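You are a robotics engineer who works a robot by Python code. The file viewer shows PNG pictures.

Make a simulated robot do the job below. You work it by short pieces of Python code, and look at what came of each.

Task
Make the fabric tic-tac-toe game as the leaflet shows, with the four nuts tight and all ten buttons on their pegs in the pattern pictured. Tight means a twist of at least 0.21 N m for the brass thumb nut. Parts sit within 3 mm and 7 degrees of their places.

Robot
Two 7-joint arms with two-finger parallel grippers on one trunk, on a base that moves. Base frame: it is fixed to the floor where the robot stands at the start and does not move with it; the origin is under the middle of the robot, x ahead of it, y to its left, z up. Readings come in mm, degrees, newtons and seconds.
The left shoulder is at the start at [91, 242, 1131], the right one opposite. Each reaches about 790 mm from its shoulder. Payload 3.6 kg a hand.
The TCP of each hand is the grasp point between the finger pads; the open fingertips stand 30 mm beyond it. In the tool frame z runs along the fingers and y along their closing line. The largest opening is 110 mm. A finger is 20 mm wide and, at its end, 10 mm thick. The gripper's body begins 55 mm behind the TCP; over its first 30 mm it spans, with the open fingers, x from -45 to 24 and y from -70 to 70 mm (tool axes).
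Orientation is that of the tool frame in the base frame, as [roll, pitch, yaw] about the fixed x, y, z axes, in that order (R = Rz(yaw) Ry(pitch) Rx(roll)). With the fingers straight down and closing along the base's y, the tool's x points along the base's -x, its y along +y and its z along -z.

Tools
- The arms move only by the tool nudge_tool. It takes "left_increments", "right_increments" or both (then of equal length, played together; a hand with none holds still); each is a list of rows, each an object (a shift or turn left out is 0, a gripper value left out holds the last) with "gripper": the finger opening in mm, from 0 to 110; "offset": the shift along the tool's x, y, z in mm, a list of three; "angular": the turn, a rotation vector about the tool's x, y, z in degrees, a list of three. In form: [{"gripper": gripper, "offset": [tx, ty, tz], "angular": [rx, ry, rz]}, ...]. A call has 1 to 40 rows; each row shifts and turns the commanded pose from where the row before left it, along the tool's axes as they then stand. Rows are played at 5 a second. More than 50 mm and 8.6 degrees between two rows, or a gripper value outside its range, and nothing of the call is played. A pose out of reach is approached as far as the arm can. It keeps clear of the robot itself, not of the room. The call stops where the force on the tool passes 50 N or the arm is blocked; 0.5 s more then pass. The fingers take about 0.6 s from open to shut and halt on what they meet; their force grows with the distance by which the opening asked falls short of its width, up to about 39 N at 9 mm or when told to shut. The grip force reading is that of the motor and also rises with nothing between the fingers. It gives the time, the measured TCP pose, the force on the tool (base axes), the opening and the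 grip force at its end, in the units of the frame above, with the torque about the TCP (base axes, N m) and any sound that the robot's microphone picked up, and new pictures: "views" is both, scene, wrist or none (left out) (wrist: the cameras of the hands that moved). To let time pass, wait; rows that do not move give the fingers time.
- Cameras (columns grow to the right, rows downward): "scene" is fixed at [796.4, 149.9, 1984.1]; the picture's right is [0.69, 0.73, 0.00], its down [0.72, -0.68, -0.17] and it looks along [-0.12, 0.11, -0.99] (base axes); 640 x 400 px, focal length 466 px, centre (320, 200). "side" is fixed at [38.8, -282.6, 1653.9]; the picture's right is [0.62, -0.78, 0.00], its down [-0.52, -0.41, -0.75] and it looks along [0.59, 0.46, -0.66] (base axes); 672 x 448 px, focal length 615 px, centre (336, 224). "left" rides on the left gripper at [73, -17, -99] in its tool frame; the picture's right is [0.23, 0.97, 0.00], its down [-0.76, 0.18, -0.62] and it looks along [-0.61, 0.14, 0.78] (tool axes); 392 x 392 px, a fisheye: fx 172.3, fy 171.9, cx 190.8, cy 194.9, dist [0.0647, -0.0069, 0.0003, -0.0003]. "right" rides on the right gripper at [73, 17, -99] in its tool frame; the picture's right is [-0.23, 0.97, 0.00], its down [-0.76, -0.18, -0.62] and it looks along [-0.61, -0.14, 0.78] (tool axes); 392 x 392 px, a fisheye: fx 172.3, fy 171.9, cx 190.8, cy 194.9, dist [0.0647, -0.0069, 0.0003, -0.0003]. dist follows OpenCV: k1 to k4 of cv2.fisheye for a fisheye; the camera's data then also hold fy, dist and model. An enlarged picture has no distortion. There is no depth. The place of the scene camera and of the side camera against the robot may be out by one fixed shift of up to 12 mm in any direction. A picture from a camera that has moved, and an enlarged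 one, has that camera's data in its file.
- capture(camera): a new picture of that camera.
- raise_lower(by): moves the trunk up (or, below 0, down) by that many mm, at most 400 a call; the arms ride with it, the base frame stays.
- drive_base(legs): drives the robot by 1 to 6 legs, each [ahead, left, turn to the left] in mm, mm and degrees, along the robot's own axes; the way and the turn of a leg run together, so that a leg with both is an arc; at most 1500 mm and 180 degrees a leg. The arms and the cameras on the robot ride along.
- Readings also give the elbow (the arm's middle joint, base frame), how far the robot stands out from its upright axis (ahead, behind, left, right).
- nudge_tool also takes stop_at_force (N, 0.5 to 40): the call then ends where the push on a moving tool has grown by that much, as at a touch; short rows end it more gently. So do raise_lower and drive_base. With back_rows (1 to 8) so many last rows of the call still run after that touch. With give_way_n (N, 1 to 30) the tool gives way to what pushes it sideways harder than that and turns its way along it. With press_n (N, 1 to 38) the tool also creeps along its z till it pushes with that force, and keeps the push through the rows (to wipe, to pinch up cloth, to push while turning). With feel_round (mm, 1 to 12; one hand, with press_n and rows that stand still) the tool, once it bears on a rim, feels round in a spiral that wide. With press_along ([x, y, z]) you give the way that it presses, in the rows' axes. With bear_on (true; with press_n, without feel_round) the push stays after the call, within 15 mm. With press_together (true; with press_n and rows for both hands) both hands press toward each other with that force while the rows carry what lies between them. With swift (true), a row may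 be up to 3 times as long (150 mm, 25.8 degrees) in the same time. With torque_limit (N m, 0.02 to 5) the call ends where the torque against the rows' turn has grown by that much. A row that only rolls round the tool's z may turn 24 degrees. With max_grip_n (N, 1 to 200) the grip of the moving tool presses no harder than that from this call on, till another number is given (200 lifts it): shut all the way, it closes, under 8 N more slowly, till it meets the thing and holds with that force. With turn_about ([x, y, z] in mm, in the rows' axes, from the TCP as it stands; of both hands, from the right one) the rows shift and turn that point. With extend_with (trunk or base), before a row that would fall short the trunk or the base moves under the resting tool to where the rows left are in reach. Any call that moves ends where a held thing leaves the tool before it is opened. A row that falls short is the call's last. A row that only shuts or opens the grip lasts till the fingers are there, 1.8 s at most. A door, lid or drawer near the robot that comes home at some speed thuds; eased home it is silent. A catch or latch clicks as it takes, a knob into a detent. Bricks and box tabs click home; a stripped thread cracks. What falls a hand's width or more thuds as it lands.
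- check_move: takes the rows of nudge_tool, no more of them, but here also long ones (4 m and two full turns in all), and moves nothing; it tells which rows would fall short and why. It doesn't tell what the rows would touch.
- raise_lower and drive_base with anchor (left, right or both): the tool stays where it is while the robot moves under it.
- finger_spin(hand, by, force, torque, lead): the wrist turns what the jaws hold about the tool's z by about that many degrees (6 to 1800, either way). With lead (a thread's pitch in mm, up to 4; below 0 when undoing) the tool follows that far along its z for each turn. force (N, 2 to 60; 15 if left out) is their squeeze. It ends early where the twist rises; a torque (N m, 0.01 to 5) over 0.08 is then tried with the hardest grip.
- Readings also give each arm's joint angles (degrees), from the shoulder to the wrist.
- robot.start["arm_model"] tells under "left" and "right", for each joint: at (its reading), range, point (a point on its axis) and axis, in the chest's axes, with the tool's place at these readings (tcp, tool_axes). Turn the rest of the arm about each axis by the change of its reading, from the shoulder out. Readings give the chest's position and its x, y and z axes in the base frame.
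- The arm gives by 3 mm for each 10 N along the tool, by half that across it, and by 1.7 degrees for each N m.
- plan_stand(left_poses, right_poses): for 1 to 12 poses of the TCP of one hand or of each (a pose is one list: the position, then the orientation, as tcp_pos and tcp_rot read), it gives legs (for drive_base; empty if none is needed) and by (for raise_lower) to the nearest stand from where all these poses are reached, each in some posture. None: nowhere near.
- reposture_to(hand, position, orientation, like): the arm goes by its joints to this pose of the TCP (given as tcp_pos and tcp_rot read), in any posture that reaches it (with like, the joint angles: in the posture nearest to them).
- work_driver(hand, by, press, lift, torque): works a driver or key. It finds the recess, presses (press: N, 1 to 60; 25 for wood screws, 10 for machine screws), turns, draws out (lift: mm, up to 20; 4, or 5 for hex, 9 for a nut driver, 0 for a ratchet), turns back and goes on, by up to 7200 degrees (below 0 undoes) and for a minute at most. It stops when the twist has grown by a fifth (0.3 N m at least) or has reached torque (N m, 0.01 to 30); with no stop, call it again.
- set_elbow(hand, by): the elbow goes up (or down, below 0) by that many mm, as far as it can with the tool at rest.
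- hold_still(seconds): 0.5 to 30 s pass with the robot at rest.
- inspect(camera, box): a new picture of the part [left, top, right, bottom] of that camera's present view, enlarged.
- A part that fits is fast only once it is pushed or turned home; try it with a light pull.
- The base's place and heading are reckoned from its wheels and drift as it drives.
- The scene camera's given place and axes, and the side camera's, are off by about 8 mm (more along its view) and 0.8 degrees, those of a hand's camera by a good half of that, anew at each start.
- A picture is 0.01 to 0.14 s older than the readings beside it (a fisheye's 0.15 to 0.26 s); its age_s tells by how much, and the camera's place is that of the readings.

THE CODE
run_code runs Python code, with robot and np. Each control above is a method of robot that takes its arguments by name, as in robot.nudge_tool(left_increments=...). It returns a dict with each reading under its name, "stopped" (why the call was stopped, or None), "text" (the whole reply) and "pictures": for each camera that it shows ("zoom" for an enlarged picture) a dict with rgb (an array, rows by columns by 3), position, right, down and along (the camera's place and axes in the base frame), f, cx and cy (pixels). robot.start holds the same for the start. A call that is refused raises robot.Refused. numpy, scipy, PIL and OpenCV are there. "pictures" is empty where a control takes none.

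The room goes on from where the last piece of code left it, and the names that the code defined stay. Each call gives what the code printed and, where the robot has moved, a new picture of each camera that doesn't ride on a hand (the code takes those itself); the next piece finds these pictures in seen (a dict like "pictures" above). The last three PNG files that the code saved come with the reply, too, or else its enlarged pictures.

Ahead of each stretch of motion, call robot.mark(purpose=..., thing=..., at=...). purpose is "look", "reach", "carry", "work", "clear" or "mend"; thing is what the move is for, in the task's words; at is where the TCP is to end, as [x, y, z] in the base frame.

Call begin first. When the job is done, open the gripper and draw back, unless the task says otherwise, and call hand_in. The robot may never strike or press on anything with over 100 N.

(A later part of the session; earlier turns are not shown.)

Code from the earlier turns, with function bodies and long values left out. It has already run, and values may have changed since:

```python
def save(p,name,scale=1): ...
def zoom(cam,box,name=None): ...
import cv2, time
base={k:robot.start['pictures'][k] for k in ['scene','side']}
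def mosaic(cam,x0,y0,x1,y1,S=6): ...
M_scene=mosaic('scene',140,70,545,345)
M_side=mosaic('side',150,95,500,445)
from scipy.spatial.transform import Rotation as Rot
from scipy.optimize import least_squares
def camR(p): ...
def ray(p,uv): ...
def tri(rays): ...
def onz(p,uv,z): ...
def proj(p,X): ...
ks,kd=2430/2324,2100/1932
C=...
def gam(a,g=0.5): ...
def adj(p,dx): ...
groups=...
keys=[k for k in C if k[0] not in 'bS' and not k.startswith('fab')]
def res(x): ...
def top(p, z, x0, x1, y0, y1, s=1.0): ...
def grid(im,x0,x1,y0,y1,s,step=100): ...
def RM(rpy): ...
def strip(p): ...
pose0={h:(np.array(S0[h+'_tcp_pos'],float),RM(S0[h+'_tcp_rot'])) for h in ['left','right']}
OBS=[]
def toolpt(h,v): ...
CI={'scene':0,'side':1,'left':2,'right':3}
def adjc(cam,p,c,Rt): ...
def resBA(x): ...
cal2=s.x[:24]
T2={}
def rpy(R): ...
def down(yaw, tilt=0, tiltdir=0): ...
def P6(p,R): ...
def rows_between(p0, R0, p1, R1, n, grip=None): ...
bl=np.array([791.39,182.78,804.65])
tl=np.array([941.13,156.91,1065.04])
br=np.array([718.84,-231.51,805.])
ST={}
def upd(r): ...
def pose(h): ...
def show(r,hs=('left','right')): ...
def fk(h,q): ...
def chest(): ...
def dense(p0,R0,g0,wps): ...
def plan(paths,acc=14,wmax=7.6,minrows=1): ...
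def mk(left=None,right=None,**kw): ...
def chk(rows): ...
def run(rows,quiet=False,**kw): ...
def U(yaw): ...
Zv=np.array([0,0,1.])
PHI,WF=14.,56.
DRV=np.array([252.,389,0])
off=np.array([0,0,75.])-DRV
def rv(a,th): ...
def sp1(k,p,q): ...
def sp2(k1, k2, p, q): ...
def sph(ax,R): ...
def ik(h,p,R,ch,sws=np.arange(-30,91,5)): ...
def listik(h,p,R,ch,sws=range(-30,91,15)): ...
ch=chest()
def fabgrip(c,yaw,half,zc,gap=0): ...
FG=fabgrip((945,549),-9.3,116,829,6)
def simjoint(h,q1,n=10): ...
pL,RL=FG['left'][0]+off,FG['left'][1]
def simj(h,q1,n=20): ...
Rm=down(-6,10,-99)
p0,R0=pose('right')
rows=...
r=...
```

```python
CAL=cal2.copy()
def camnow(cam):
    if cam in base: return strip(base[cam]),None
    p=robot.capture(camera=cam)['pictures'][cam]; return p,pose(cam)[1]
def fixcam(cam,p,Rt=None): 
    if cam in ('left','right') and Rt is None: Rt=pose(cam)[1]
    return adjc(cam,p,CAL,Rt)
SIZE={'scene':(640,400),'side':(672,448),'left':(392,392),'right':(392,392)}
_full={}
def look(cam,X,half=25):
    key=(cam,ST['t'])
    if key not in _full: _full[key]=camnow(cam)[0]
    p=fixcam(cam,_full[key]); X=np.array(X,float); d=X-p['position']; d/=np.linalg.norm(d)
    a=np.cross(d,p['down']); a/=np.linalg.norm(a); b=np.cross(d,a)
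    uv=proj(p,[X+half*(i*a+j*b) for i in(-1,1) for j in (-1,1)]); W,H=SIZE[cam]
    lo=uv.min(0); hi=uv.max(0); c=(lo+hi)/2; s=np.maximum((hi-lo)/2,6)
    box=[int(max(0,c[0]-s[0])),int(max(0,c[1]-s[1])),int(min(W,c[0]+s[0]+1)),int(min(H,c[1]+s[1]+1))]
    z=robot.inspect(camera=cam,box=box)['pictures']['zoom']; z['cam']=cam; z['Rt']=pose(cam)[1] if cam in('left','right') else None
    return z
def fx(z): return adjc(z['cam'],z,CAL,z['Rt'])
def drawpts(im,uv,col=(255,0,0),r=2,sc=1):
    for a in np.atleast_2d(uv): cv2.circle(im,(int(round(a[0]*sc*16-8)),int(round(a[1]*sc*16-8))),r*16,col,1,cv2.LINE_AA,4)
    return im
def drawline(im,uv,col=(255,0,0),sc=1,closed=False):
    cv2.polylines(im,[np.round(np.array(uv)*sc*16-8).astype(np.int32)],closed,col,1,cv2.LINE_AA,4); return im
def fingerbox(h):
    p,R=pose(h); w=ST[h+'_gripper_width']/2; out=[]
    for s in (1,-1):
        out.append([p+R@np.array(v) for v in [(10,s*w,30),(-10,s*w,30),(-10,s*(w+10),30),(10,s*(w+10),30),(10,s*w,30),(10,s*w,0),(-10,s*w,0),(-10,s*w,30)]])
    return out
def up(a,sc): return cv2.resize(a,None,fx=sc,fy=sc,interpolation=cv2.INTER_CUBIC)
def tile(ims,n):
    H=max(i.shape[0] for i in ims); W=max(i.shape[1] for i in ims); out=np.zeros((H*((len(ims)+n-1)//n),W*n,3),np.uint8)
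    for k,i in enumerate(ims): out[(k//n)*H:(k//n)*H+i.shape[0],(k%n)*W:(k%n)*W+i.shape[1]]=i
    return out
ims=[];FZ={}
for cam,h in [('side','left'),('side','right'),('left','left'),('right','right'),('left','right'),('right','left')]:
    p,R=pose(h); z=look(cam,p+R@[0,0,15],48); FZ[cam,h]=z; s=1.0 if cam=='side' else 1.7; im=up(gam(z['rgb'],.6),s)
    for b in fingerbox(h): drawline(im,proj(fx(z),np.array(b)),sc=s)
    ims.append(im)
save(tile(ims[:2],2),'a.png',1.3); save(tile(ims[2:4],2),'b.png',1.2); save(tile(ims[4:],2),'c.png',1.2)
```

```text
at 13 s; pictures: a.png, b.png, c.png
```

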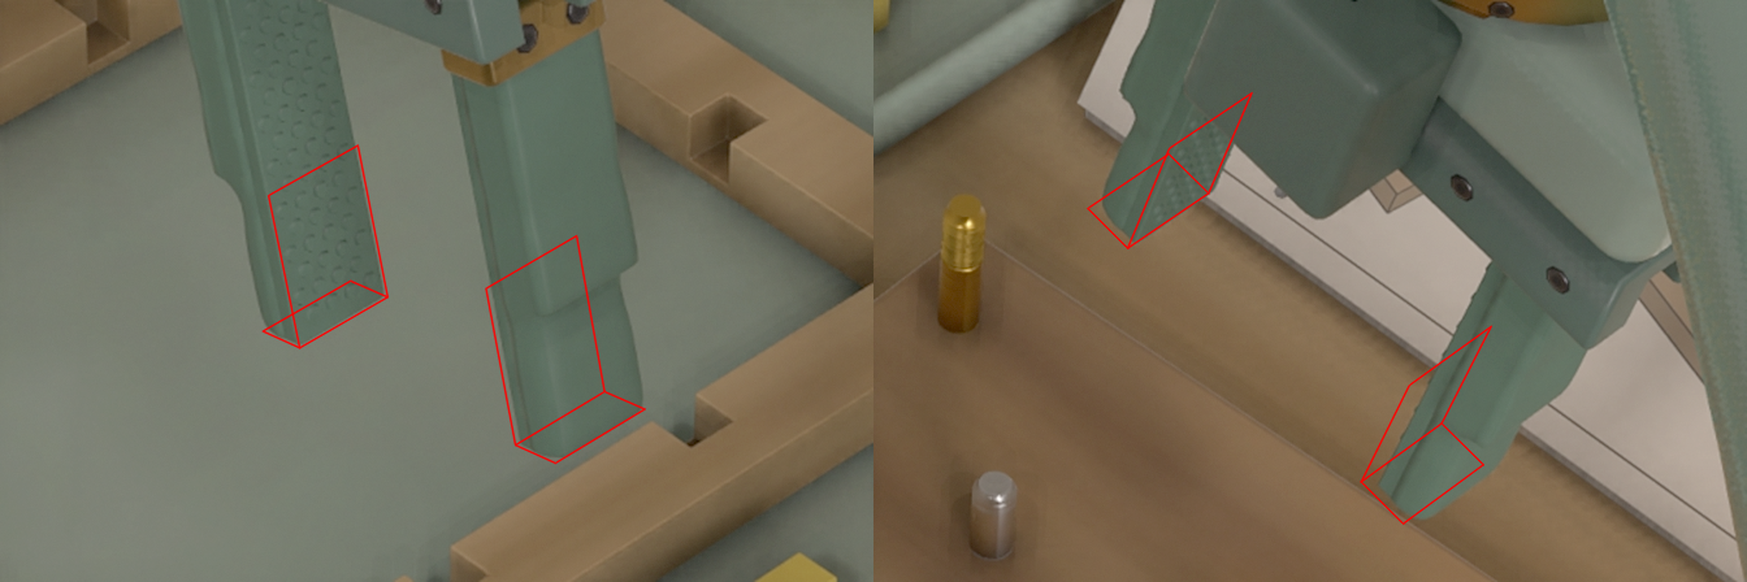

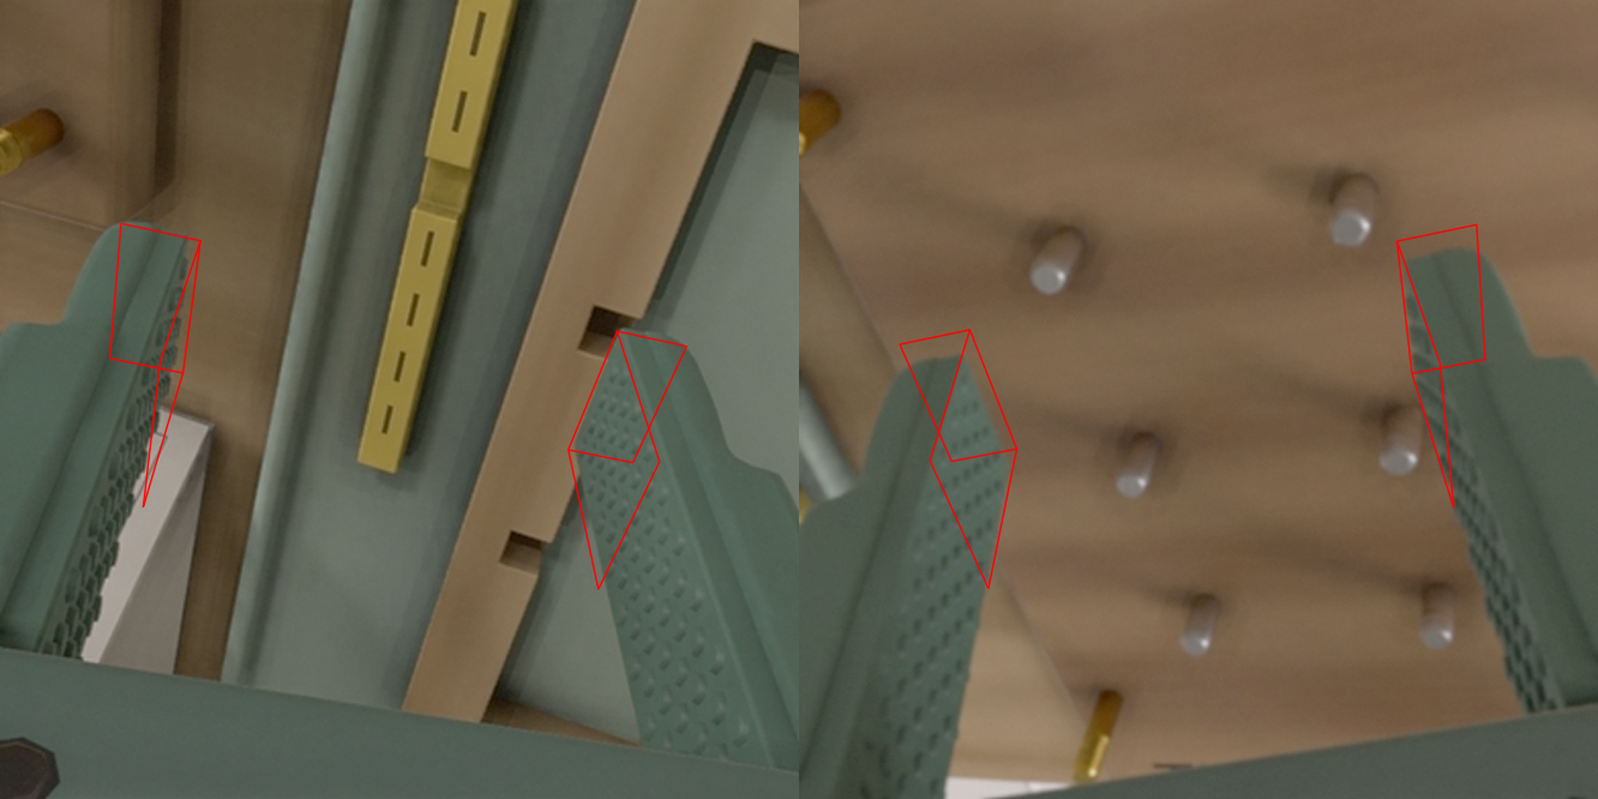

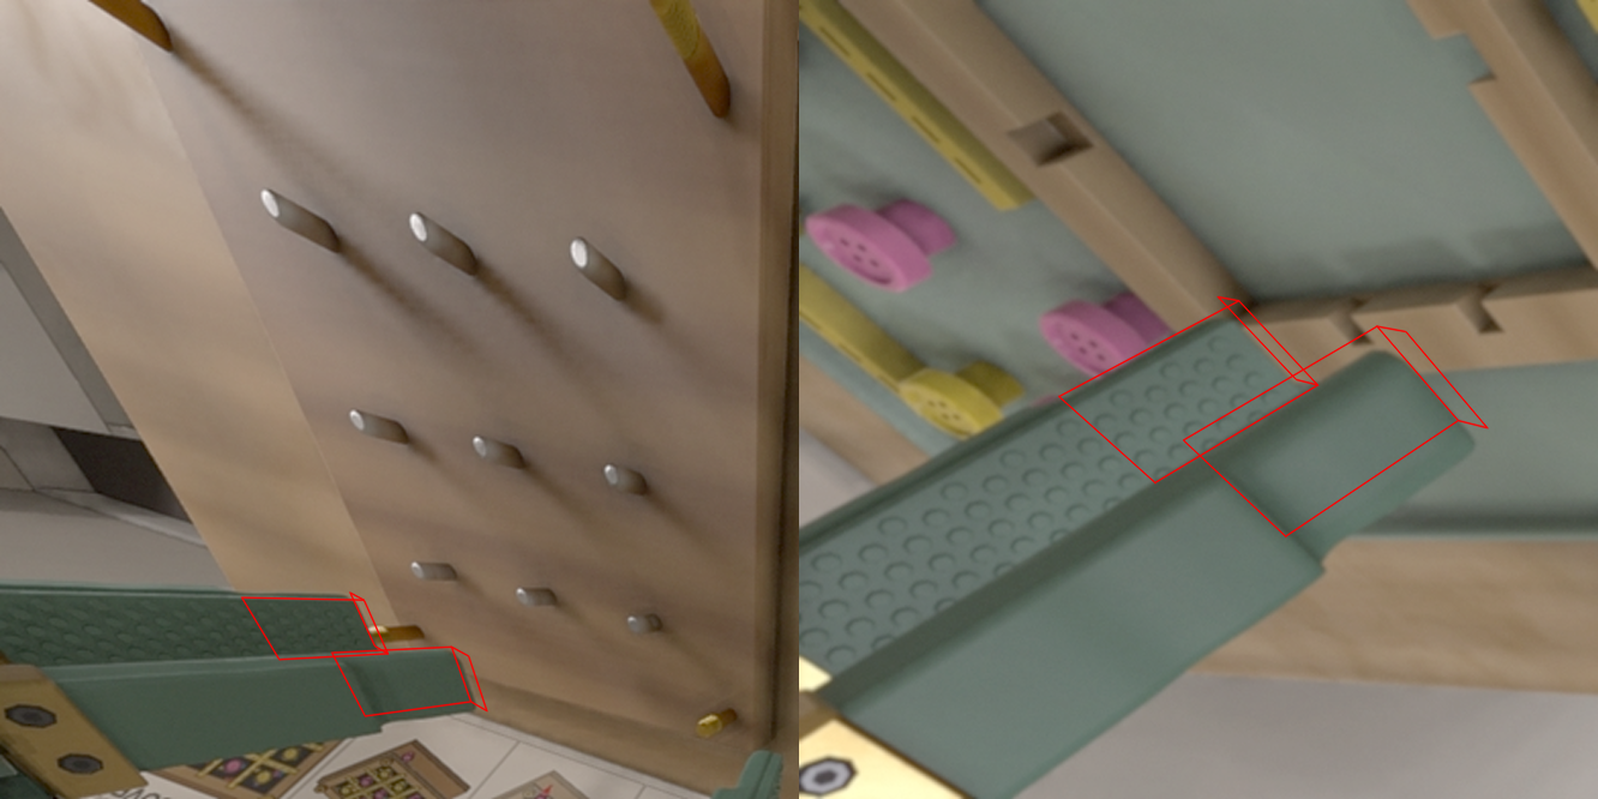

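```python
from scipy import ndimage as ndi
def patch(p,X,half,s=10,R=None):
    # plane through X (axes R[:,0] up in the picture, R[:,1] left); pixel (i,j) <-> X + a*e1 + b*e2
    R=np.eye(3) if R is None else R; n=int(2*half*s)+1; t=half-np.arange(n)/s
    a,b=np.meshgrid(t,t,indexing='ij'); W=X+a[...,None]*R[:,0]+b[...,None]*R[:,1]
    uv=proj(p,W.reshape(-1,3)).reshape(n,n,2).astype(np.float32)
    return cv2.remap(p['rgb'],uv[...,0]-.5,uv[...,1]-.5,cv2.INTER_CUBIC)
def p2w(X,half,s,i,j): return np.array(X)+np.array([half-i/s,half-j/s,0])
def circfit(im,rs,s,search,sign=0,sig=1.2,arc=None):
    g=ndi.gaussian_filter(np.log(im.astype(float)+12),(sig,sig,0)); gy=np.gradient(g,axis=0); gx=np.gradient(g,axis=1)
    th=np.linspace(0,2*np.pi,72,endpoint=False)
    if arc is not None: th=th[arc(th)]
    c0=(im.shape[0]-1)/2
    def score(ci,cj,r):
        ii=ci[...,None]+r*s*np.sin(th); jj=cj[...,None]+r*s*np.cos(th)
        d=np.stack([ndi.map_coordinates(gy[...,k],[ii,jj],order=1)*np.sin(th)+ndi.map_coordinates(gx[...,k],[ii,jj],order=1)*np.cos(th) for k in range(3)],-1)
        v=np.linalg.norm(d,axis=-1) if sign==0 else np.maximum(sign*d.mean(-1),0)
        return np.sqrt(v).mean(-1)
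    t=np.arange(-search*s,search*s+.1,1.5); ci,cj=np.meshgrid(c0+t,c0+t,indexing='ij'); best=(-1,)
    for r in rs:
        S=score(ci,cj,r); k=np.unravel_index(S.argmax(),S.shape)
        if S[k]>best[0]: best=(S[k],ci[k],cj[k],r)
    t=np.arange(-2,2.01,.25); ci,cj=np.meshgrid(best[1]+t,best[2]+t,indexing='ij')
    for r in ([best[3]] if len(rs)==1 else best[3]+np.arange(-.15,.16,.05)):
        S=score(ci,cj,r); k=np.unravel_index(S.argmax(),S.shape)
        if S[k]>=best[0]: best=(S[k],ci[k],cj[k],r)
    return best
def fourdots(im,s,search):
    g=np.log(im.astype(float).mean(2)+8); d=ndi.gaussian_filter(g,2.2*s*.8)-ndi.gaussian_filter(g,.55*s); c0=(im.shape[0]-1)/2
    def sc_(ci,cj,a,r): 
        v=np.stack([ndi.map_coordinates(d,[ci+r*s*np.sin(a+k*np.pi/2),cj+r*s*np.cos(a+k*np.pi/2)],order=1) for k in range(4)]); return v.mean(0)+v.min(0)
    t=np.arange(-search*s,search*s+.1,2); ci,cj=np.meshgrid(c0+t,c0+t,indexing='ij'); best=(-9,)
    for a in np.radians(np.arange(0,90,5)):
        S=sc_(ci,cj,a,4.2); k=np.unravel_index(S.argmax(),S.shape)
        if S[k]>best[0]: best=(S[k],ci[k],cj[k],a)
    pts=[]; I,J=np.indices(d.shape)
    for k in range(4):
        pi,pj=best[1]+4.2*s*np.sin(best[3]+k*np.pi/2),best[2]+4.2*s*np.cos(best[3]+k*np.pi/2)
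        for _ in range(3):
            m=np.hypot(I-pi,J-pj)<1.8*s; w=np.maximum(d-.4*d[m].max(),0)*m+1e-12*m; pi,pj=(w*I).sum()/w.sum(),(w*J).sum()/w.sum()
        pts.append((pi,pj))
    pts=np.array(pts); c=pts.mean(0); w=-(pts-c); ang=np.degrees(np.angle(np.sum((w[:,0]+1j*w[:,1])**4)))/4
    return best[0],c[0],c[1],np.linalg.norm(w,axis=1).mean()/s,ang
def starfit(im,s,search):
    g=ndi.gaussian_filter(im.astype(float).max(2),1); bg=np.percentile(g,30); c0=(im.shape[0]-1)/2; I,J=np.indices(g.shape)
    lab,n=ndi.label(g>bg+.45*(np.percentile(g[np.hypot(I-c0,J-c0)<(search+3)*s],97)-bg)); best=None
    for k in range(1,n+1):
        m=lab==k; ci,cj=I[m].mean(),J[m].mean(); dd=np.hypot(ci-c0,cj-c0)
        if m.sum()>12*s*s and (best is None or dd<best[0]): best=(dd,ci,cj,np.sqrt(m.sum()/np.pi)/s)
    return (1,)+best[1:] if best else (0,c0,c0,1)
def kind(k): return 'star' if k.startswith('st_') else 'btn' if k[0] in 'PY' else 'peg' if k[0]=='g' else 'hole' if k.startswith('fh') else 'nut' if k[0]=='N' else 'stud'
def detect(z,X,kd_,search=4,label=''):
    q=fx(z); s=8; half=10+search
    im=patch(q,X,half,s); ang=None
    if kd_=='btn': sc_,i,j,r,ang=fourdots(im,s,search)
    elif kd_=='star': sc_,i,j,r=starfit(im,s,search)
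    elif kd_=='peg': sc_,i,j,r=circfit(im,[2.7],s,search,-1)
    elif kd_=='hole': sc_,i,j,r=circfit(im,[4.8,5,5.2],s,search,1)
    elif kd_=='nut': sc_,i,j,r=circfit(im,[4,4.2,4.4],s,search,0)
    elif kd_=='stud': sc_,i,j,r=circfit(im,[2,2.3,2.6],s,search,0)
    W=p2w(X,half,s,i,j); v=gam(im,.6).copy(); cv2.circle(v,(int(j*16),int(i*16)),int(r*s*16),(255,0,0),1,cv2.LINE_AA,4); cv2.drawMarker(v,(int(j+.5),int(i+.5)),(255,0,0),0,6)
    cv2.putText(v,f"{z['cam']} {label} r{r:.1f}",(2,12),0,.45,(0,255,255),1)
    return dict(W=W,uv=proj(q,W)[0],score=sc_,r=r,ang=ang,im=v,z=z)
X2=dict(T2)
DET={}
for k in keys:
    if kind(k)=='stud': continue
    for cam,M in (('scene',M_scene),('side',M_side)):
        z=dict(M,cam=cam,Rt=None); DET[cam,0,k]=detect(z,X2[k],kind(k),1.5,k)
save(tile([d['im'] for d in DET.values()],11),'a.png')
lst={'left':['g00','g01','g10','g11','g12','g20','g21','g22','fh_nl','fh_nr','Y2','P4','P5','N2'],'right':['g20','g21','g22','g10','g12','g00','g01','fh_nr','fh_fr','Y2']}
for cam in lst:
    for k in lst[cam]: DET[cam,1,k]=detect(look(cam,X2[k],22),X2[k],kind(k),6,k)
save(tile([d['im'] for k,d in DET.items() if k[1]==1],6),'b.png')
```

```text
at 13 s; pictures: b.png
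```

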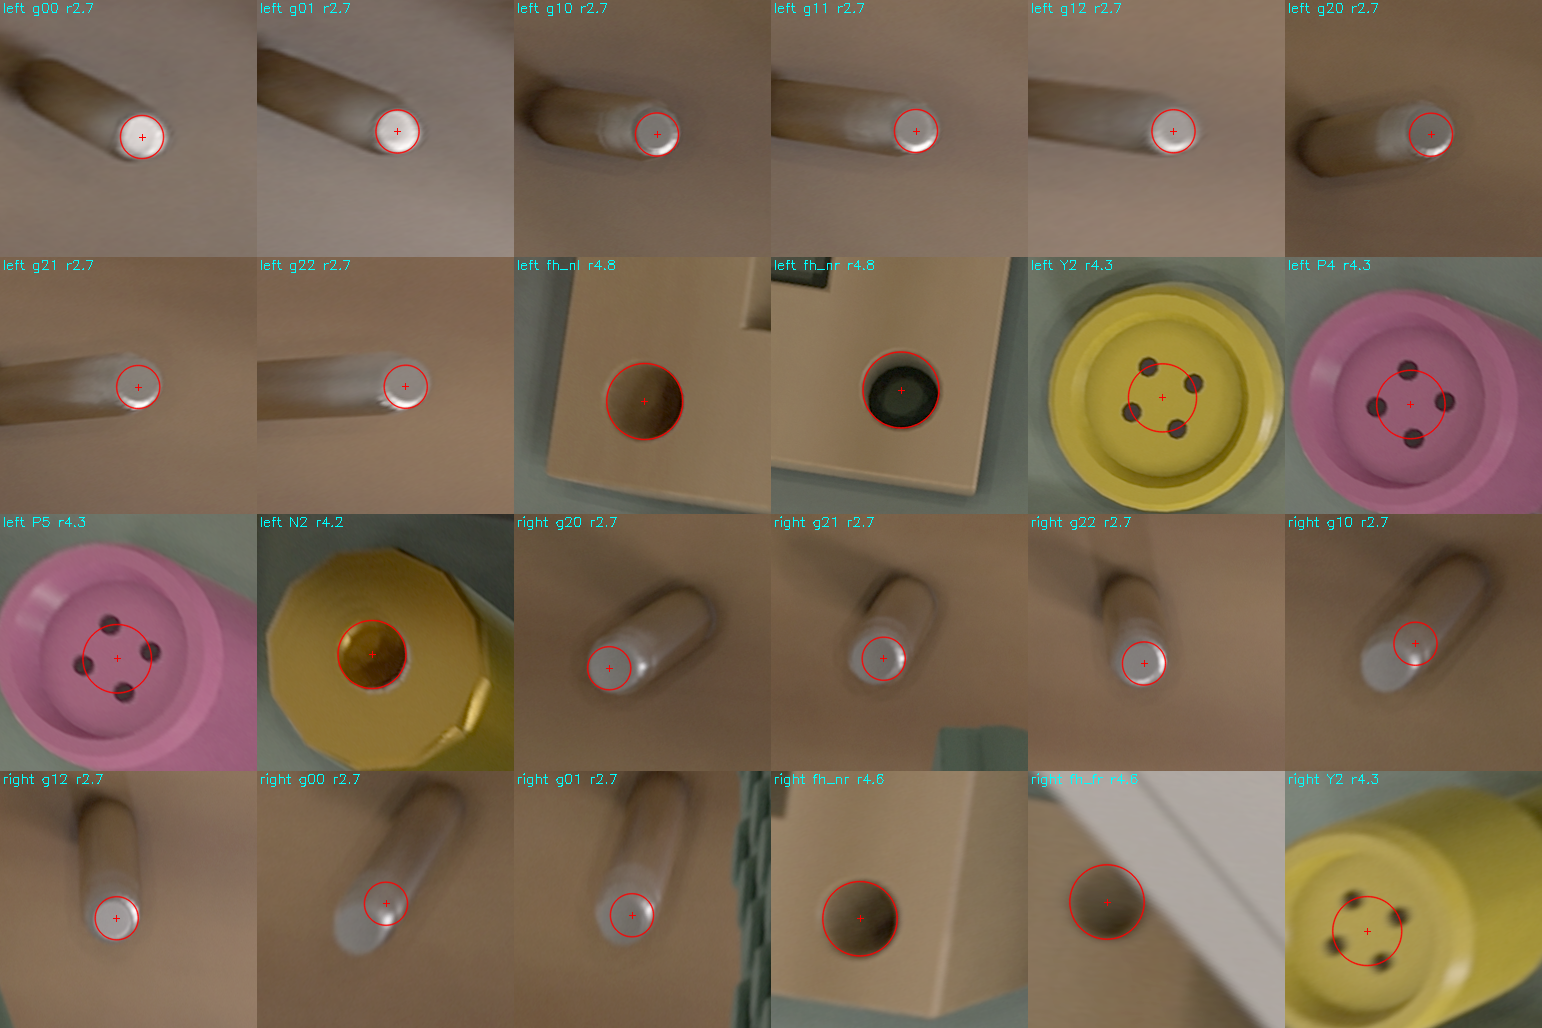

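View /workdir/runs/start0/a.png

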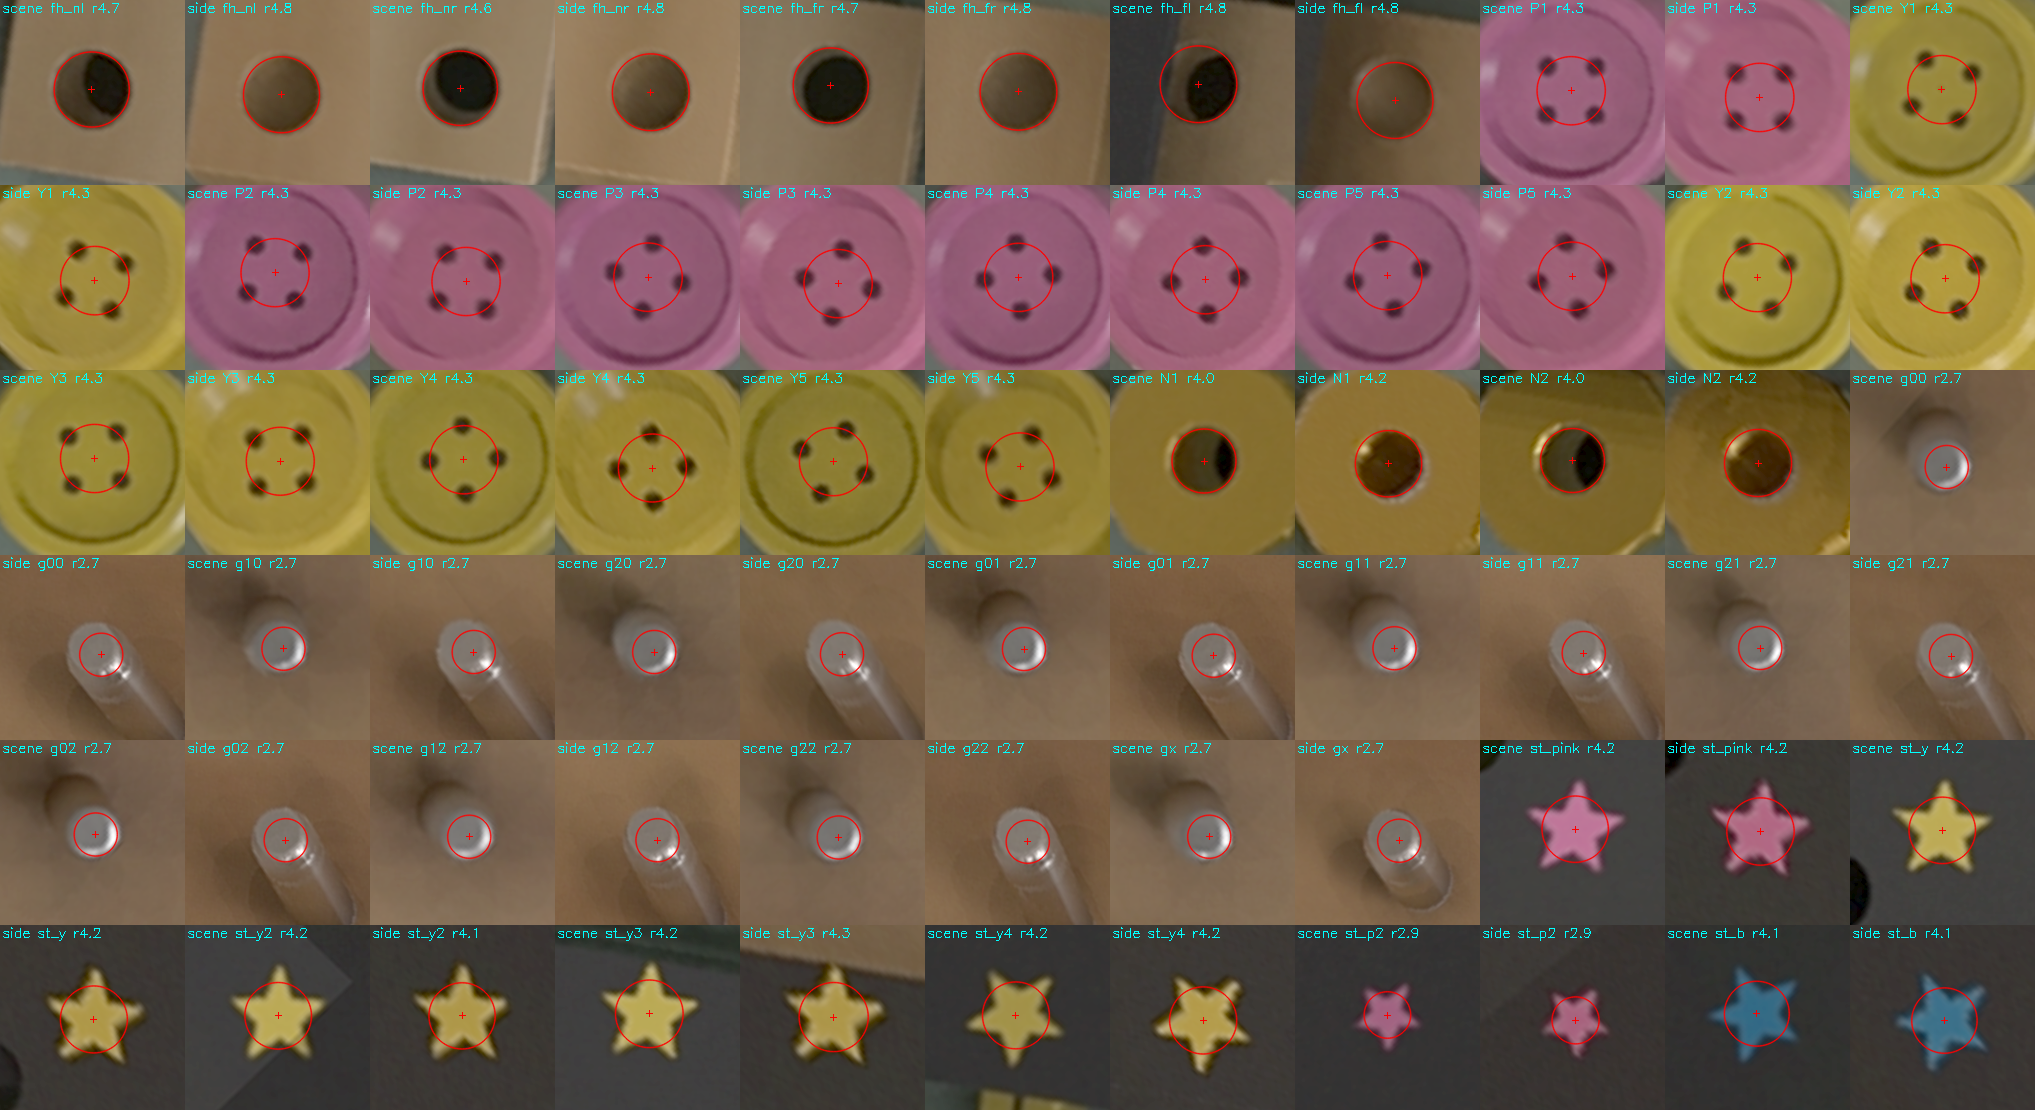

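```python
# observations: dict(cam,p,uv,pt,sig(mm),ep) ; pt is a name or ('tool',hand,xyz)
EP={0:dict(left=pose0['left'],right=pose0['right'],stand=0),1:dict(left=pose('left'),right=pose('right'),stand=0)}
OB=[]
def addob(z,uv,pt,sig,ep,cam=None): OB.append(dict(cam=cam or z['cam'],p={a:b for a,b in z.items() if a not in('rgb',)},uv=np.array(uv,float),pt=pt,sig=sig,ep=ep))
for (cam,ep,k),d in DET.items():
    if kind(k)=='peg':
        if cam=='left' or cam=='scene' or (cam=='right' and k in('g20',)): addob(d['z'],d['uv'],k,.5,ep)
        elif cam=='side': addob(d['z'],np.array(C[k][1])*kd,k,.5,ep)
    elif not(cam=='right' and k=='fh_fr'): addob(d['z'],d['uv'],k,.15 if kind(k) in('btn','star') else .25,ep)
for k,(j,i),(c0,r0) in [('g21',(878,662),(771,514)),('g22',(1141,664),(1028,514)),('g10',(1386,668),(1285,514)),('g12',(113,920),(0,771)),('g00',(357,930),(257,771)),('g01',(620,917),(514,771))]:
    z=DET['right',1,k]['z']; addob(z,proj(fx(z),p2w(X2[k],16,8,i-r0,j-c0))[0],k,.6,1)
for k in ['s_nl','s_fl','s_fr','s_nr']:
    addob(M_scene,np.array(C[k][0])*ks,k,.6,0,'scene'); addob(M_side,np.array(C[k][1])*kd,k,.6,0,'side')
for cam,p,uv,k,sg,Rt in OBS:
    if cam in('left','right'): addob(p,uv,k,.5 if k=='Y2' else 1.0 if cam=='left' else 1.8,0,cam)
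wl,wr=ST['left_gripper_width']/2+.2,ST['right_gripper_width']/2+.2
for (cam,h),s_,ox,uv,xyz in [(('side','left'),1.3,0,(298,345),(10,wl,30)),(('side','left'),1.3,0,(388,297),(-10,wl,30)),
    (('left','left'),2.04,0,(199,241),(10,-wl,30)),(('left','left'),2.04,0,(620,329),(10,wl,30)),(('left','left'),2.04,0,(574,452),(-10,wl,30)),
    (('right','right'),2.04,799,(964,355),(10,-wr,30)),(('right','right'),2.04,799,(1012,470),(-10,-wr,30)),(('right','right'),2.04,799,(1403,262),(10,wr,30)),
    (('side','right'),1.3,873.6,(1131,243),(-10,-wr,30)),(('side','right'),1.3,873.6,(1377,487),(-10,wr,30)),
    (('right','left'),2.04,799,(1233,317),(-10,wl,30)),(('left','right'),2.04,0,(350,597),(-10,wr,30))]:
    addob(FZ[cam,h],((uv[0]-ox)/s_,uv[1]/s_),('tool',h,np.array(xyz,float)),.3 if cam==h else .6,1)
PTS={k:X2[k].copy() for k in keys}
def standT(b): return rv(Zv,np.radians(b[2])),np.array([b[0],b[1],0.])   # reported -> world, about (600,200)
PIV=np.array([600,200,0.])
def BA(verbose=True):
    global CAL,BASEERR,HERR
    nm=sorted({o['pt'] for o in OB if isinstance(o['pt'],str)}); ni={k:i for i,k in enumerate(nm)}
    hs=sorted({(o['ep'],o['cam']) for o in OB if o['cam'] in('left','right')}|{(o['ep'],o['pt'][1]) for o in OB if not isinstance(o['pt'],str)}); hi={k:i for i,k in enumerate(hs)}
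    ns=max(e['stand'] for e in EP.values())
    for o in OB:
        if 'd' not in o: o['R0']=camR(o['p']); o['d']=np.array([(o['uv'][0]-o['p']['cx'])/o['p']['f'],(o['uv'][1]-o['p']['cy'])/o['p'].get('fy',o['p']['f']),1.]); o['d']=o['R0']@o['d']/np.linalg.norm(o['d']); a=np.cross(o['d'],o['R0'][:,1]); a/=np.linalg.norm(a); o['ab']=np.array([a,np.cross(o['d'],a)])
    def un(x): return x[:24],x[24:24+3*ns].reshape(-1,3),x[24+3*ns:24+3*ns+6*len(hs)].reshape(-1,6),x[24+3*ns+6*len(hs):].reshape(-1,3)
    def f(x):
        c,bs,he,X=un(x); Rcs=Rot.from_rotvec(np.radians(c.reshape(4,6)[:,3:])).as_matrix(); Rhe=Rot.from_rotvec(np.radians(he[:,3:])).as_matrix(); HT={}
        for (ep,h),i in hi.items():
            p,R=EP[ep][h]; st=EP[ep]['stand']; Rb,tb=standT(bs[st-1]) if st else (np.eye(3),np.zeros(3))
            HT[ep,h]=(Rb@Rhe[i],Rb@(p+he[i,:3]-PIV)+PIV+tb,p,R)
        out=[]
        for o in OB:
            k=CI[o['cam']]
            if k<2: Rr=Rcs[k]; pos=o['p']['position']+c[6*k:6*k+3]
            else:
                Rw,pw,p,R=HT[o['ep'],o['cam']]; Rr=Rw@R@Rcs[k]@R.T; pos=pw+Rw@(o['p']['position']+R@c[6*k:6*k+3]-p)
            if isinstance(o['pt'],str): P=X[ni[o['pt']]]
            else: Rw,pw,p,R=HT[o['ep'],o['pt'][1]]; P=pw+Rw@R@o['pt'][2]
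            out.append(o['ab']@Rr.T@(P-pos)/o['sig'])
        out=[np.concatenate(out)]
        for g in groups:
            z=np.array([X[ni[k],2] for k in g if k in ni]); out.append((z-z.mean())/(0.1 if g[0][0] in 'Pf' else .3))
        out+=[c/np.array([8,8,8,.5,.5,.5]*2+[2.5,2.5,2.5,.3,.3,.3]*2),(bs/np.array([15,15,1.5])).ravel(),(he/np.array([.6,.6,.6,.12,.12,.12])).ravel()]
        return np.concatenate(out)
    x0=np.r_[CAL,np.zeros(3*ns+6*len(hs)),np.concatenate([PTS[k] for k in nm])]
    s=least_squares(f,x0,loss='soft_l1',f_scale=2,x_scale='jac',max_nfev=15); c,bs,he,X=un(s.x); CAL=c.copy(); BASEERR=np.vstack([np.zeros(3),bs]); HERR=dict(zip(hs,he))
    for k in nm: PTS[k]=X[ni[k]].copy()
    if verbose:
        print('rms',np.sqrt(np.mean(s.fun**2)).round(2)); print(c.reshape(4,6)); print('base',bs)
        for k in hs[-6:]: print(k,HERR[k])
        e=np.linalg.norm(s.fun[:2*len(OB)].reshape(-1,2),axis=1)
        for i in np.argsort(-e)[:6]: print('  worst',OB[i]['cam'],OB[i]['ep'],OB[i]['pt'],round(e[i]*OB[i]['sig'],2),'mm')
t=time.time(); BA(); print(time.time()-t)
for k in keys: print(k,PTS[k])
```

```text
rms 0.46
[[-1.25  7.78  3.35  0.64 -0.66 -0.46]
 [-1.73 -0.43 -1.55  0.3   0.13  0.37]
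 [-2.53 -0.27  0.23  0.13  0.18 -0.04]
 [ 2.74 -1.07  0.74 -0.26 -0.18 -0.12]]
base []
(0, 'left') [ 0.11  0.23  0.17 -0.04 -0.02  0.12]
(0, 'right') [ 0.09 -0.03  0.11  0.02 -0.05  0.01]
(1, 'left') [ 0.47  0.63 -0.42  0.04  0.03 -0.09]
(1, 'right') [-0.34 -1.44  0.87 -0.05  0.01  0.  ]
  worst right 1 ('tool', 'right', array([10. , 28.8, 30. ])) 0.7 mm
  worst side 1 ('tool', 'right', array([-10. , -28.8,  30. ])) 1.25 mm
  worst right 0 s_fr 3.55 mm
  worst side 1 ('tool', 'right', array([-10. ,  28.8,  30. ])) 0.91 mm
  worst left 1 ('tool', 'right', array([-10. ,  28.8,  30. ])) 0.84 mm
  worst left 1 ('tool', 'left', array([-10.  ,  28.25,  30.  ])) 0.42 mm
5.235268831253052
fh_nl [694.41 468.26 819.13]
fh_nr [665.96 285.95 819.14]
fh_fr [872.14 253.91 819.13]
fh_fl [900.37 436.12 819.13]
P1 [659.97 652.41 825.22]
Y1 [712.54 629.93 825.22]
P2 [689.59 581.06 825.21]
P3 [662.91 523.4  825.21]
P4 [713.93 511.68 825.21]
P5 [764.31 564.74 825.22]
Y2 [611.04 326.92 825.22]
Y3 [945.22 362.99 825.21]
Y4 [1000.77  367.77  825.21]
Y5 [985.69 298.   825.21]
N1 [790.62 623.98 819.62]
N2 [823.5  534.2  819.68]
g00 [560.66 130.21 840.92]
g10 [614.29 124.23 840.92]
g20 [668.08 118.49 840.98]
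g01 [554.11  68.52 840.96]
g11 [607.52  62.56 840.93]
g21 [661.32  56.6  840.97]
g02 [547.17   6.62 841.01]
g12 [600.86   0.85 840.97]
g22 [654.62  -5.08 840.98]
gx [467.12  -7.83 836.11]
s_nl [528.42 176.42 854.96]
s_fl [710.98 156.74 855.01]
s_fr [688.27 -50.06 855.05]
s_nr [505.5  -30.5  855.07]
st_pink [931.66 532.85 832.45]
st_y [1004.87  523.54  832.47]
st_y2 [986.22 443.14 832.32]
st_y3 [1052.37  610.79  832.51]
st_y4 [852.4  566.41 832.44]
st_p2 [875.79 456.28 832.39]
st_b [927.33 631.51 832.52]
at 13 s; pictures: none, as the robot has not moved
```

```python
MS=dict(M_scene,cam='scene',Rt=None); MD=dict(M_side,cam='side',Rt=None)
ZF=832.45
u,v=U(-9.3); fc3=np.array([945,549,ZF]); FH={}; ims=[]
for a,b in [(-92,104),(-92,-104),(92,104),(92,-104)]+[(54*i,62*j) for i in(-1,0,1) for j in(-1,0,1)]:
    X=fc3+a*u+b*v; res_=[]
    for M in (MS,MD):
        im=patch(fx(M),X,14,8); s_,i,j,r=circfit(im,[4.5,4.8,5.1,5.4],8,4,0,1.5); W=p2w(X,14,8,i,j); res_.append(W)
        vv=gam(im,.45).copy(); cv2.circle(vv,(int(j*16),int(i*16)),int(r*8*16),(255,0,0),1,cv2.LINE_AA,4); cv2.putText(vv,f'{a},{b} r{r:.1f}',(2,12),0,.45,(0,255,255),1); ims.append(vv)
    FH[a,b]=res_; print(a,b,res_[0][:2],res_[1][:2])
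save(tile(ims,8),'b.png')
def rigid2(Pm,Pw,w=None):
    Pm=np.array(Pm,float)[:,:2];Pw=np.array(Pw,float)[:,:2]; w=np.ones(len(Pm)) if w is None else np.array(w,float); w=w/w.sum()
    cm=w@Pm;cw=w@Pw; a=(Pm-cm)@[1,1j]; b=(Pw-cw)@[1,1j]; z=(w*np.conj(a)*b).sum(); th=np.angle(z); R=rv(Zv,th)[:2,:2]; t=cw-R@cm
    return t,np.degrees(th),abs(z)/(w*abs(a)**2).sum(),Pw-(Pm@R.T+t)
BM={f'g{i}{j}':(54*(i-1),62*(1-j)) for i in range(3) for j in range(3)}; BM.update(s_nl=(-92,104),s_nr=(-92,-104),s_fl=(92,104),s_fr=(92,-104))
t_,a_,sc_,e_=rigid2(list(BM.values()),[PTS[k] for k in BM]); print('board',t_,a_,sc_); print(e_.T)
BC,BY=t_,a_; print('gx',rv(Zv,np.radians(-BY))[:2,:2]@(PTS['gx'][:2]-BC))
save(gam(patch(fx(MS),fc3,135,4,rv(Zv,np.radians(-9.3))),.5),'c.png')
```

```text
-92 104 [870.14 665.03] [870.17 665.22]
-92 -104 [835.15 459.58] [835.28 459.36]
92 104 [1052.07  634.3 ] [1052.    634.55]
92 -104 [1017.2   428.87] [1017.14  428.75]
-54 -62 [879.91 494.79] [879.97 494.76]
-54 0 [890.43 555.16] [890.33 556.01]
-54 62 [900.57 617.22] [900.64 617.35]
0 -62 [933.07 485.06] [933.26 485.66]
0 0 [943.38 546.31] [943.69 547.03]
0 62 [954.05 608.31] [953.96 608.31]
54 -62 [990.96 480.99] [986.86 476.28]
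54 0 [997.01 537.96] [997.07 538.05]
54 62 [1007.43  599.21] [1007.31  599.27]
board [607.83  62.74] -6.226732458260592 1.0001508657444493
[[-0.21 -0.04 -0.26 -0.27 -0.31 -0.25 -0.16 -0.19 -0.17  0.77  0.41  0.41  0.26]
 [-0.02 -0.08 -0.34 -0.14 -0.18 -0.26 -0.02 -0.28 -0.33  0.32  0.16  0.6   0.57]]
gx [-132.23  -85.42]
at 13 s; pictures: b.png, c.png
```

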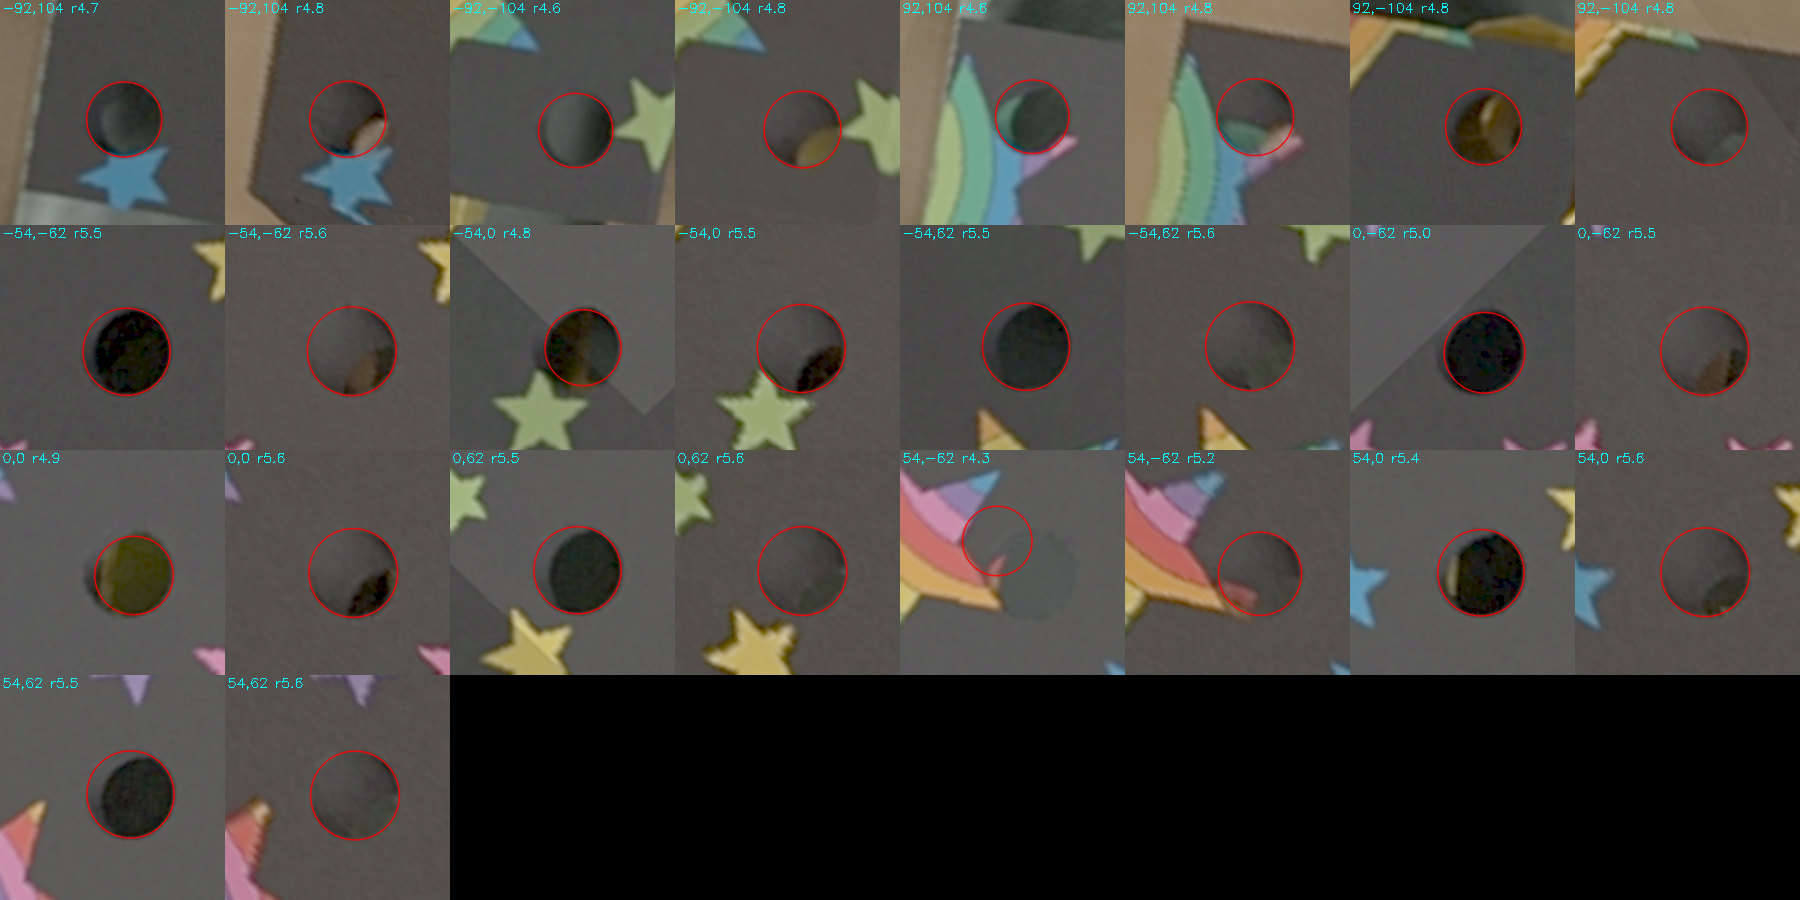

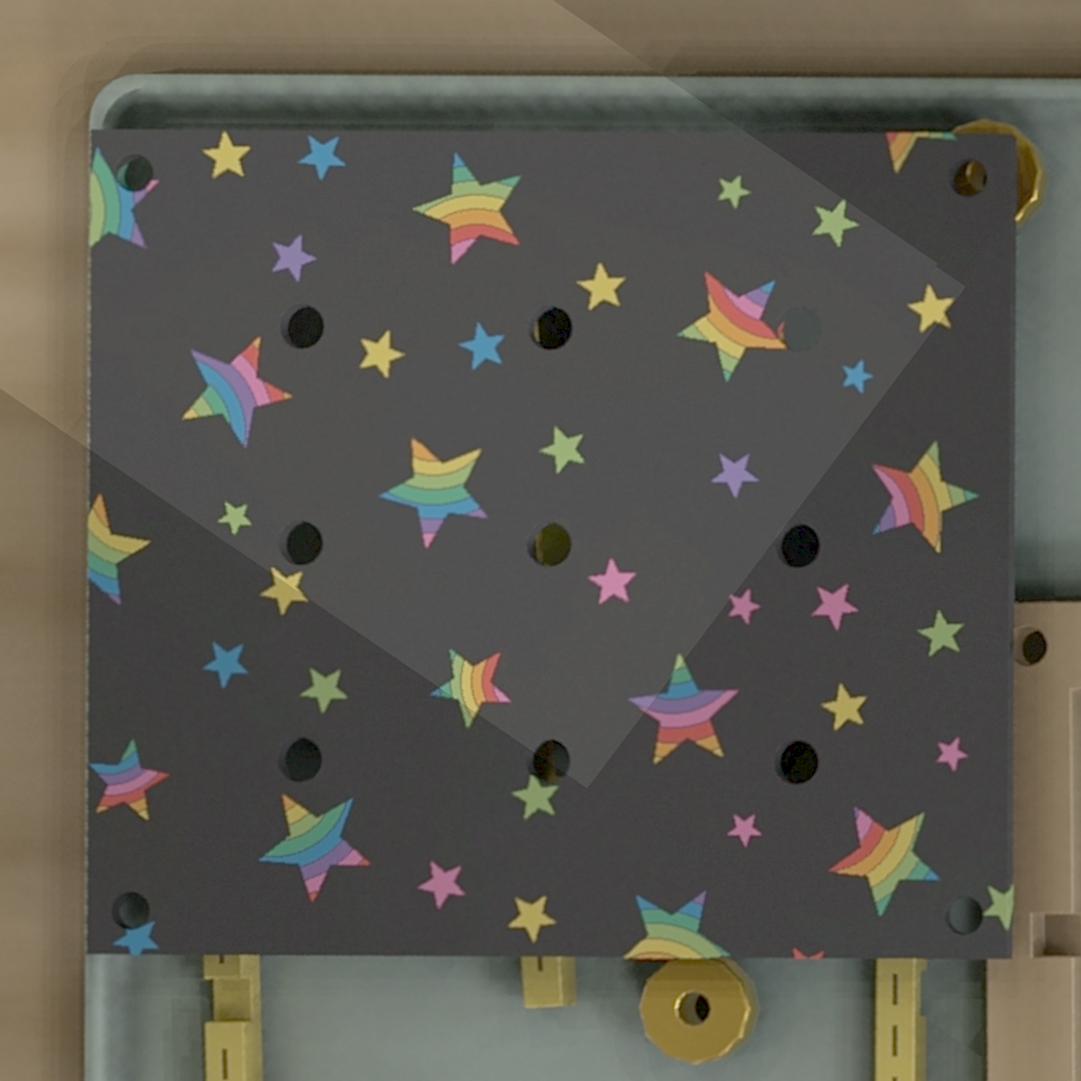

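```python
def zmatch(z1,z2,X,zs,half=15,s=4):
    out=[]
    for z in zs:
        a,b=[np.log(patch(fx(q),np.array([X[0],X[1],z]),half,s).astype(float).mean(2)+5) for q in (z1,z2)]
        a,b=[ndi.gaussian_filter(w,1)-ndi.gaussian_filter(w,8) for w in (a,b)]; out.append((a*b).sum()/np.sqrt((a*a).sum()*(b*b).sum()))
    k=int(np.argmax(out)); return zs[k],round(out[k],2)
print('board text',zmatch(MS,MD,(482,130),np.arange(815,830,.25)),zmatch(MS,MD,(475,50),np.arange(815,830,.25)))
print('strip top',zmatch(MS,MD,(612,254),np.arange(808,822,.25),4,8),zmatch(MS,MD,(790,490),np.arange(808,822,.25),4,8))
print('rim',zmatch(MS,MD,(575,238),np.arange(800,825,.5),14),zmatch(MS,MD,(648,708),np.arange(800,825,.5),14))
print('table',zmatch(MS,MD,(520,420),np.arange(790,815,.5),28,2),zmatch(MS,MD,(800,745),np.arange(790,815,.5),28,2))
ks_=[k for k in FH if k!=(54,-62)]
FC,FY,sc_,e_=rigid2(ks_,[FH[k][1] for k in ks_]); print(FC,FY,sc_,abs(e_).max())
RF=rv(Zv,np.radians(FY)); FTEX=patch(fx(MS),np.r_[FC,ZF],120,5,RF)
g=ndi.gaussian_filter(FTEX.astype(float).max(2),1); m=g>np.median(g)*2.6; m[:92]=0; m[-92:]=0; m[:,:32]=0; m[:,-32:]=0
lab,n=ndi.label(m); STARS=[]; im=gam(FTEX,.5).copy()
for k in range(1,n+1):
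    a=(lab==k).sum()/25
    if 18<a<75:
        i,j=ndi.center_of_mass(lab==k); xy=np.array([120-i/5,120-j/5])
        if abs(xy[0])<94 and abs(xy[1])<106 and ndi.binary_dilation(lab==k,iterations=12)[(lab>0)&(lab!=k)].sum()==0:
            STARS.append(xy); cv2.putText(im,str(len(STARS)-1),(int(j)+20,int(i)),0,.7,(255,255,255),2)
STARS=np.array(STARS); print(len(STARS)); save(im,'a.png',.7)
# clearance of the right hand's camera and body from the leaflet during the drive
Lp=np.array([bl+a*(br-bl)+b*(tl-bl) for a in np.linspace(0,1,60) for b in np.linspace(0,1,40)])
def hullpts(h,p,R,w):
    sg=-1 if h=='left' else 1
    L=[(x,y,z) for x in(-10,10) for y in(-w/2-12,w/2+12) for z in(30,0,-40)]+[(x,y,z) for x in(-45,24) for y in(-72,0,72) for z in(-55,-100)]+[(73+x,17*sg+y,-99+z) for x in(-12,30) for y in(-22,22) for z in(-32,15)]+[(x,y,-190) for x in(-45,45) for y in (-45,45)]
    return p+np.array(L)@R.T
p,R=pose('right')
for s_ in np.linspace(0,1,9): print(round(s_,2),np.linalg.norm(hullpts('right',p+s_*DRV,R,56)[:,None]-Lp[None],axis=2).min().round(),end=' | ')
```

```text
board text (np.float64(824.5), np.float64(0.92)) (np.float64(824.75), np.float64(0.93))
strip top (np.float64(816.0), np.float64(0.94)) (np.float64(816.25), np.float64(0.94))
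rim (np.float64(814.0), np.float64(0.42)) (np.float64(812.5), np.float64(0.68))
table (np.float64(800.5), np.float64(0.92)) (np.float64(802.0), np.float64(0.76))
[943.65 547.02] -9.588499870982453 1.0028402811191623 0.4336645959602379
24
0.0 93.0 | 0.12 74.0 | 0.25 54.0 | 0.38 35.0 | 0.5 21.0 | 0.62 60.0 | 0.75 98.0 | 0.88 142.0 | 1.0 192.0 |
at 13 s; pictures: a.png
```

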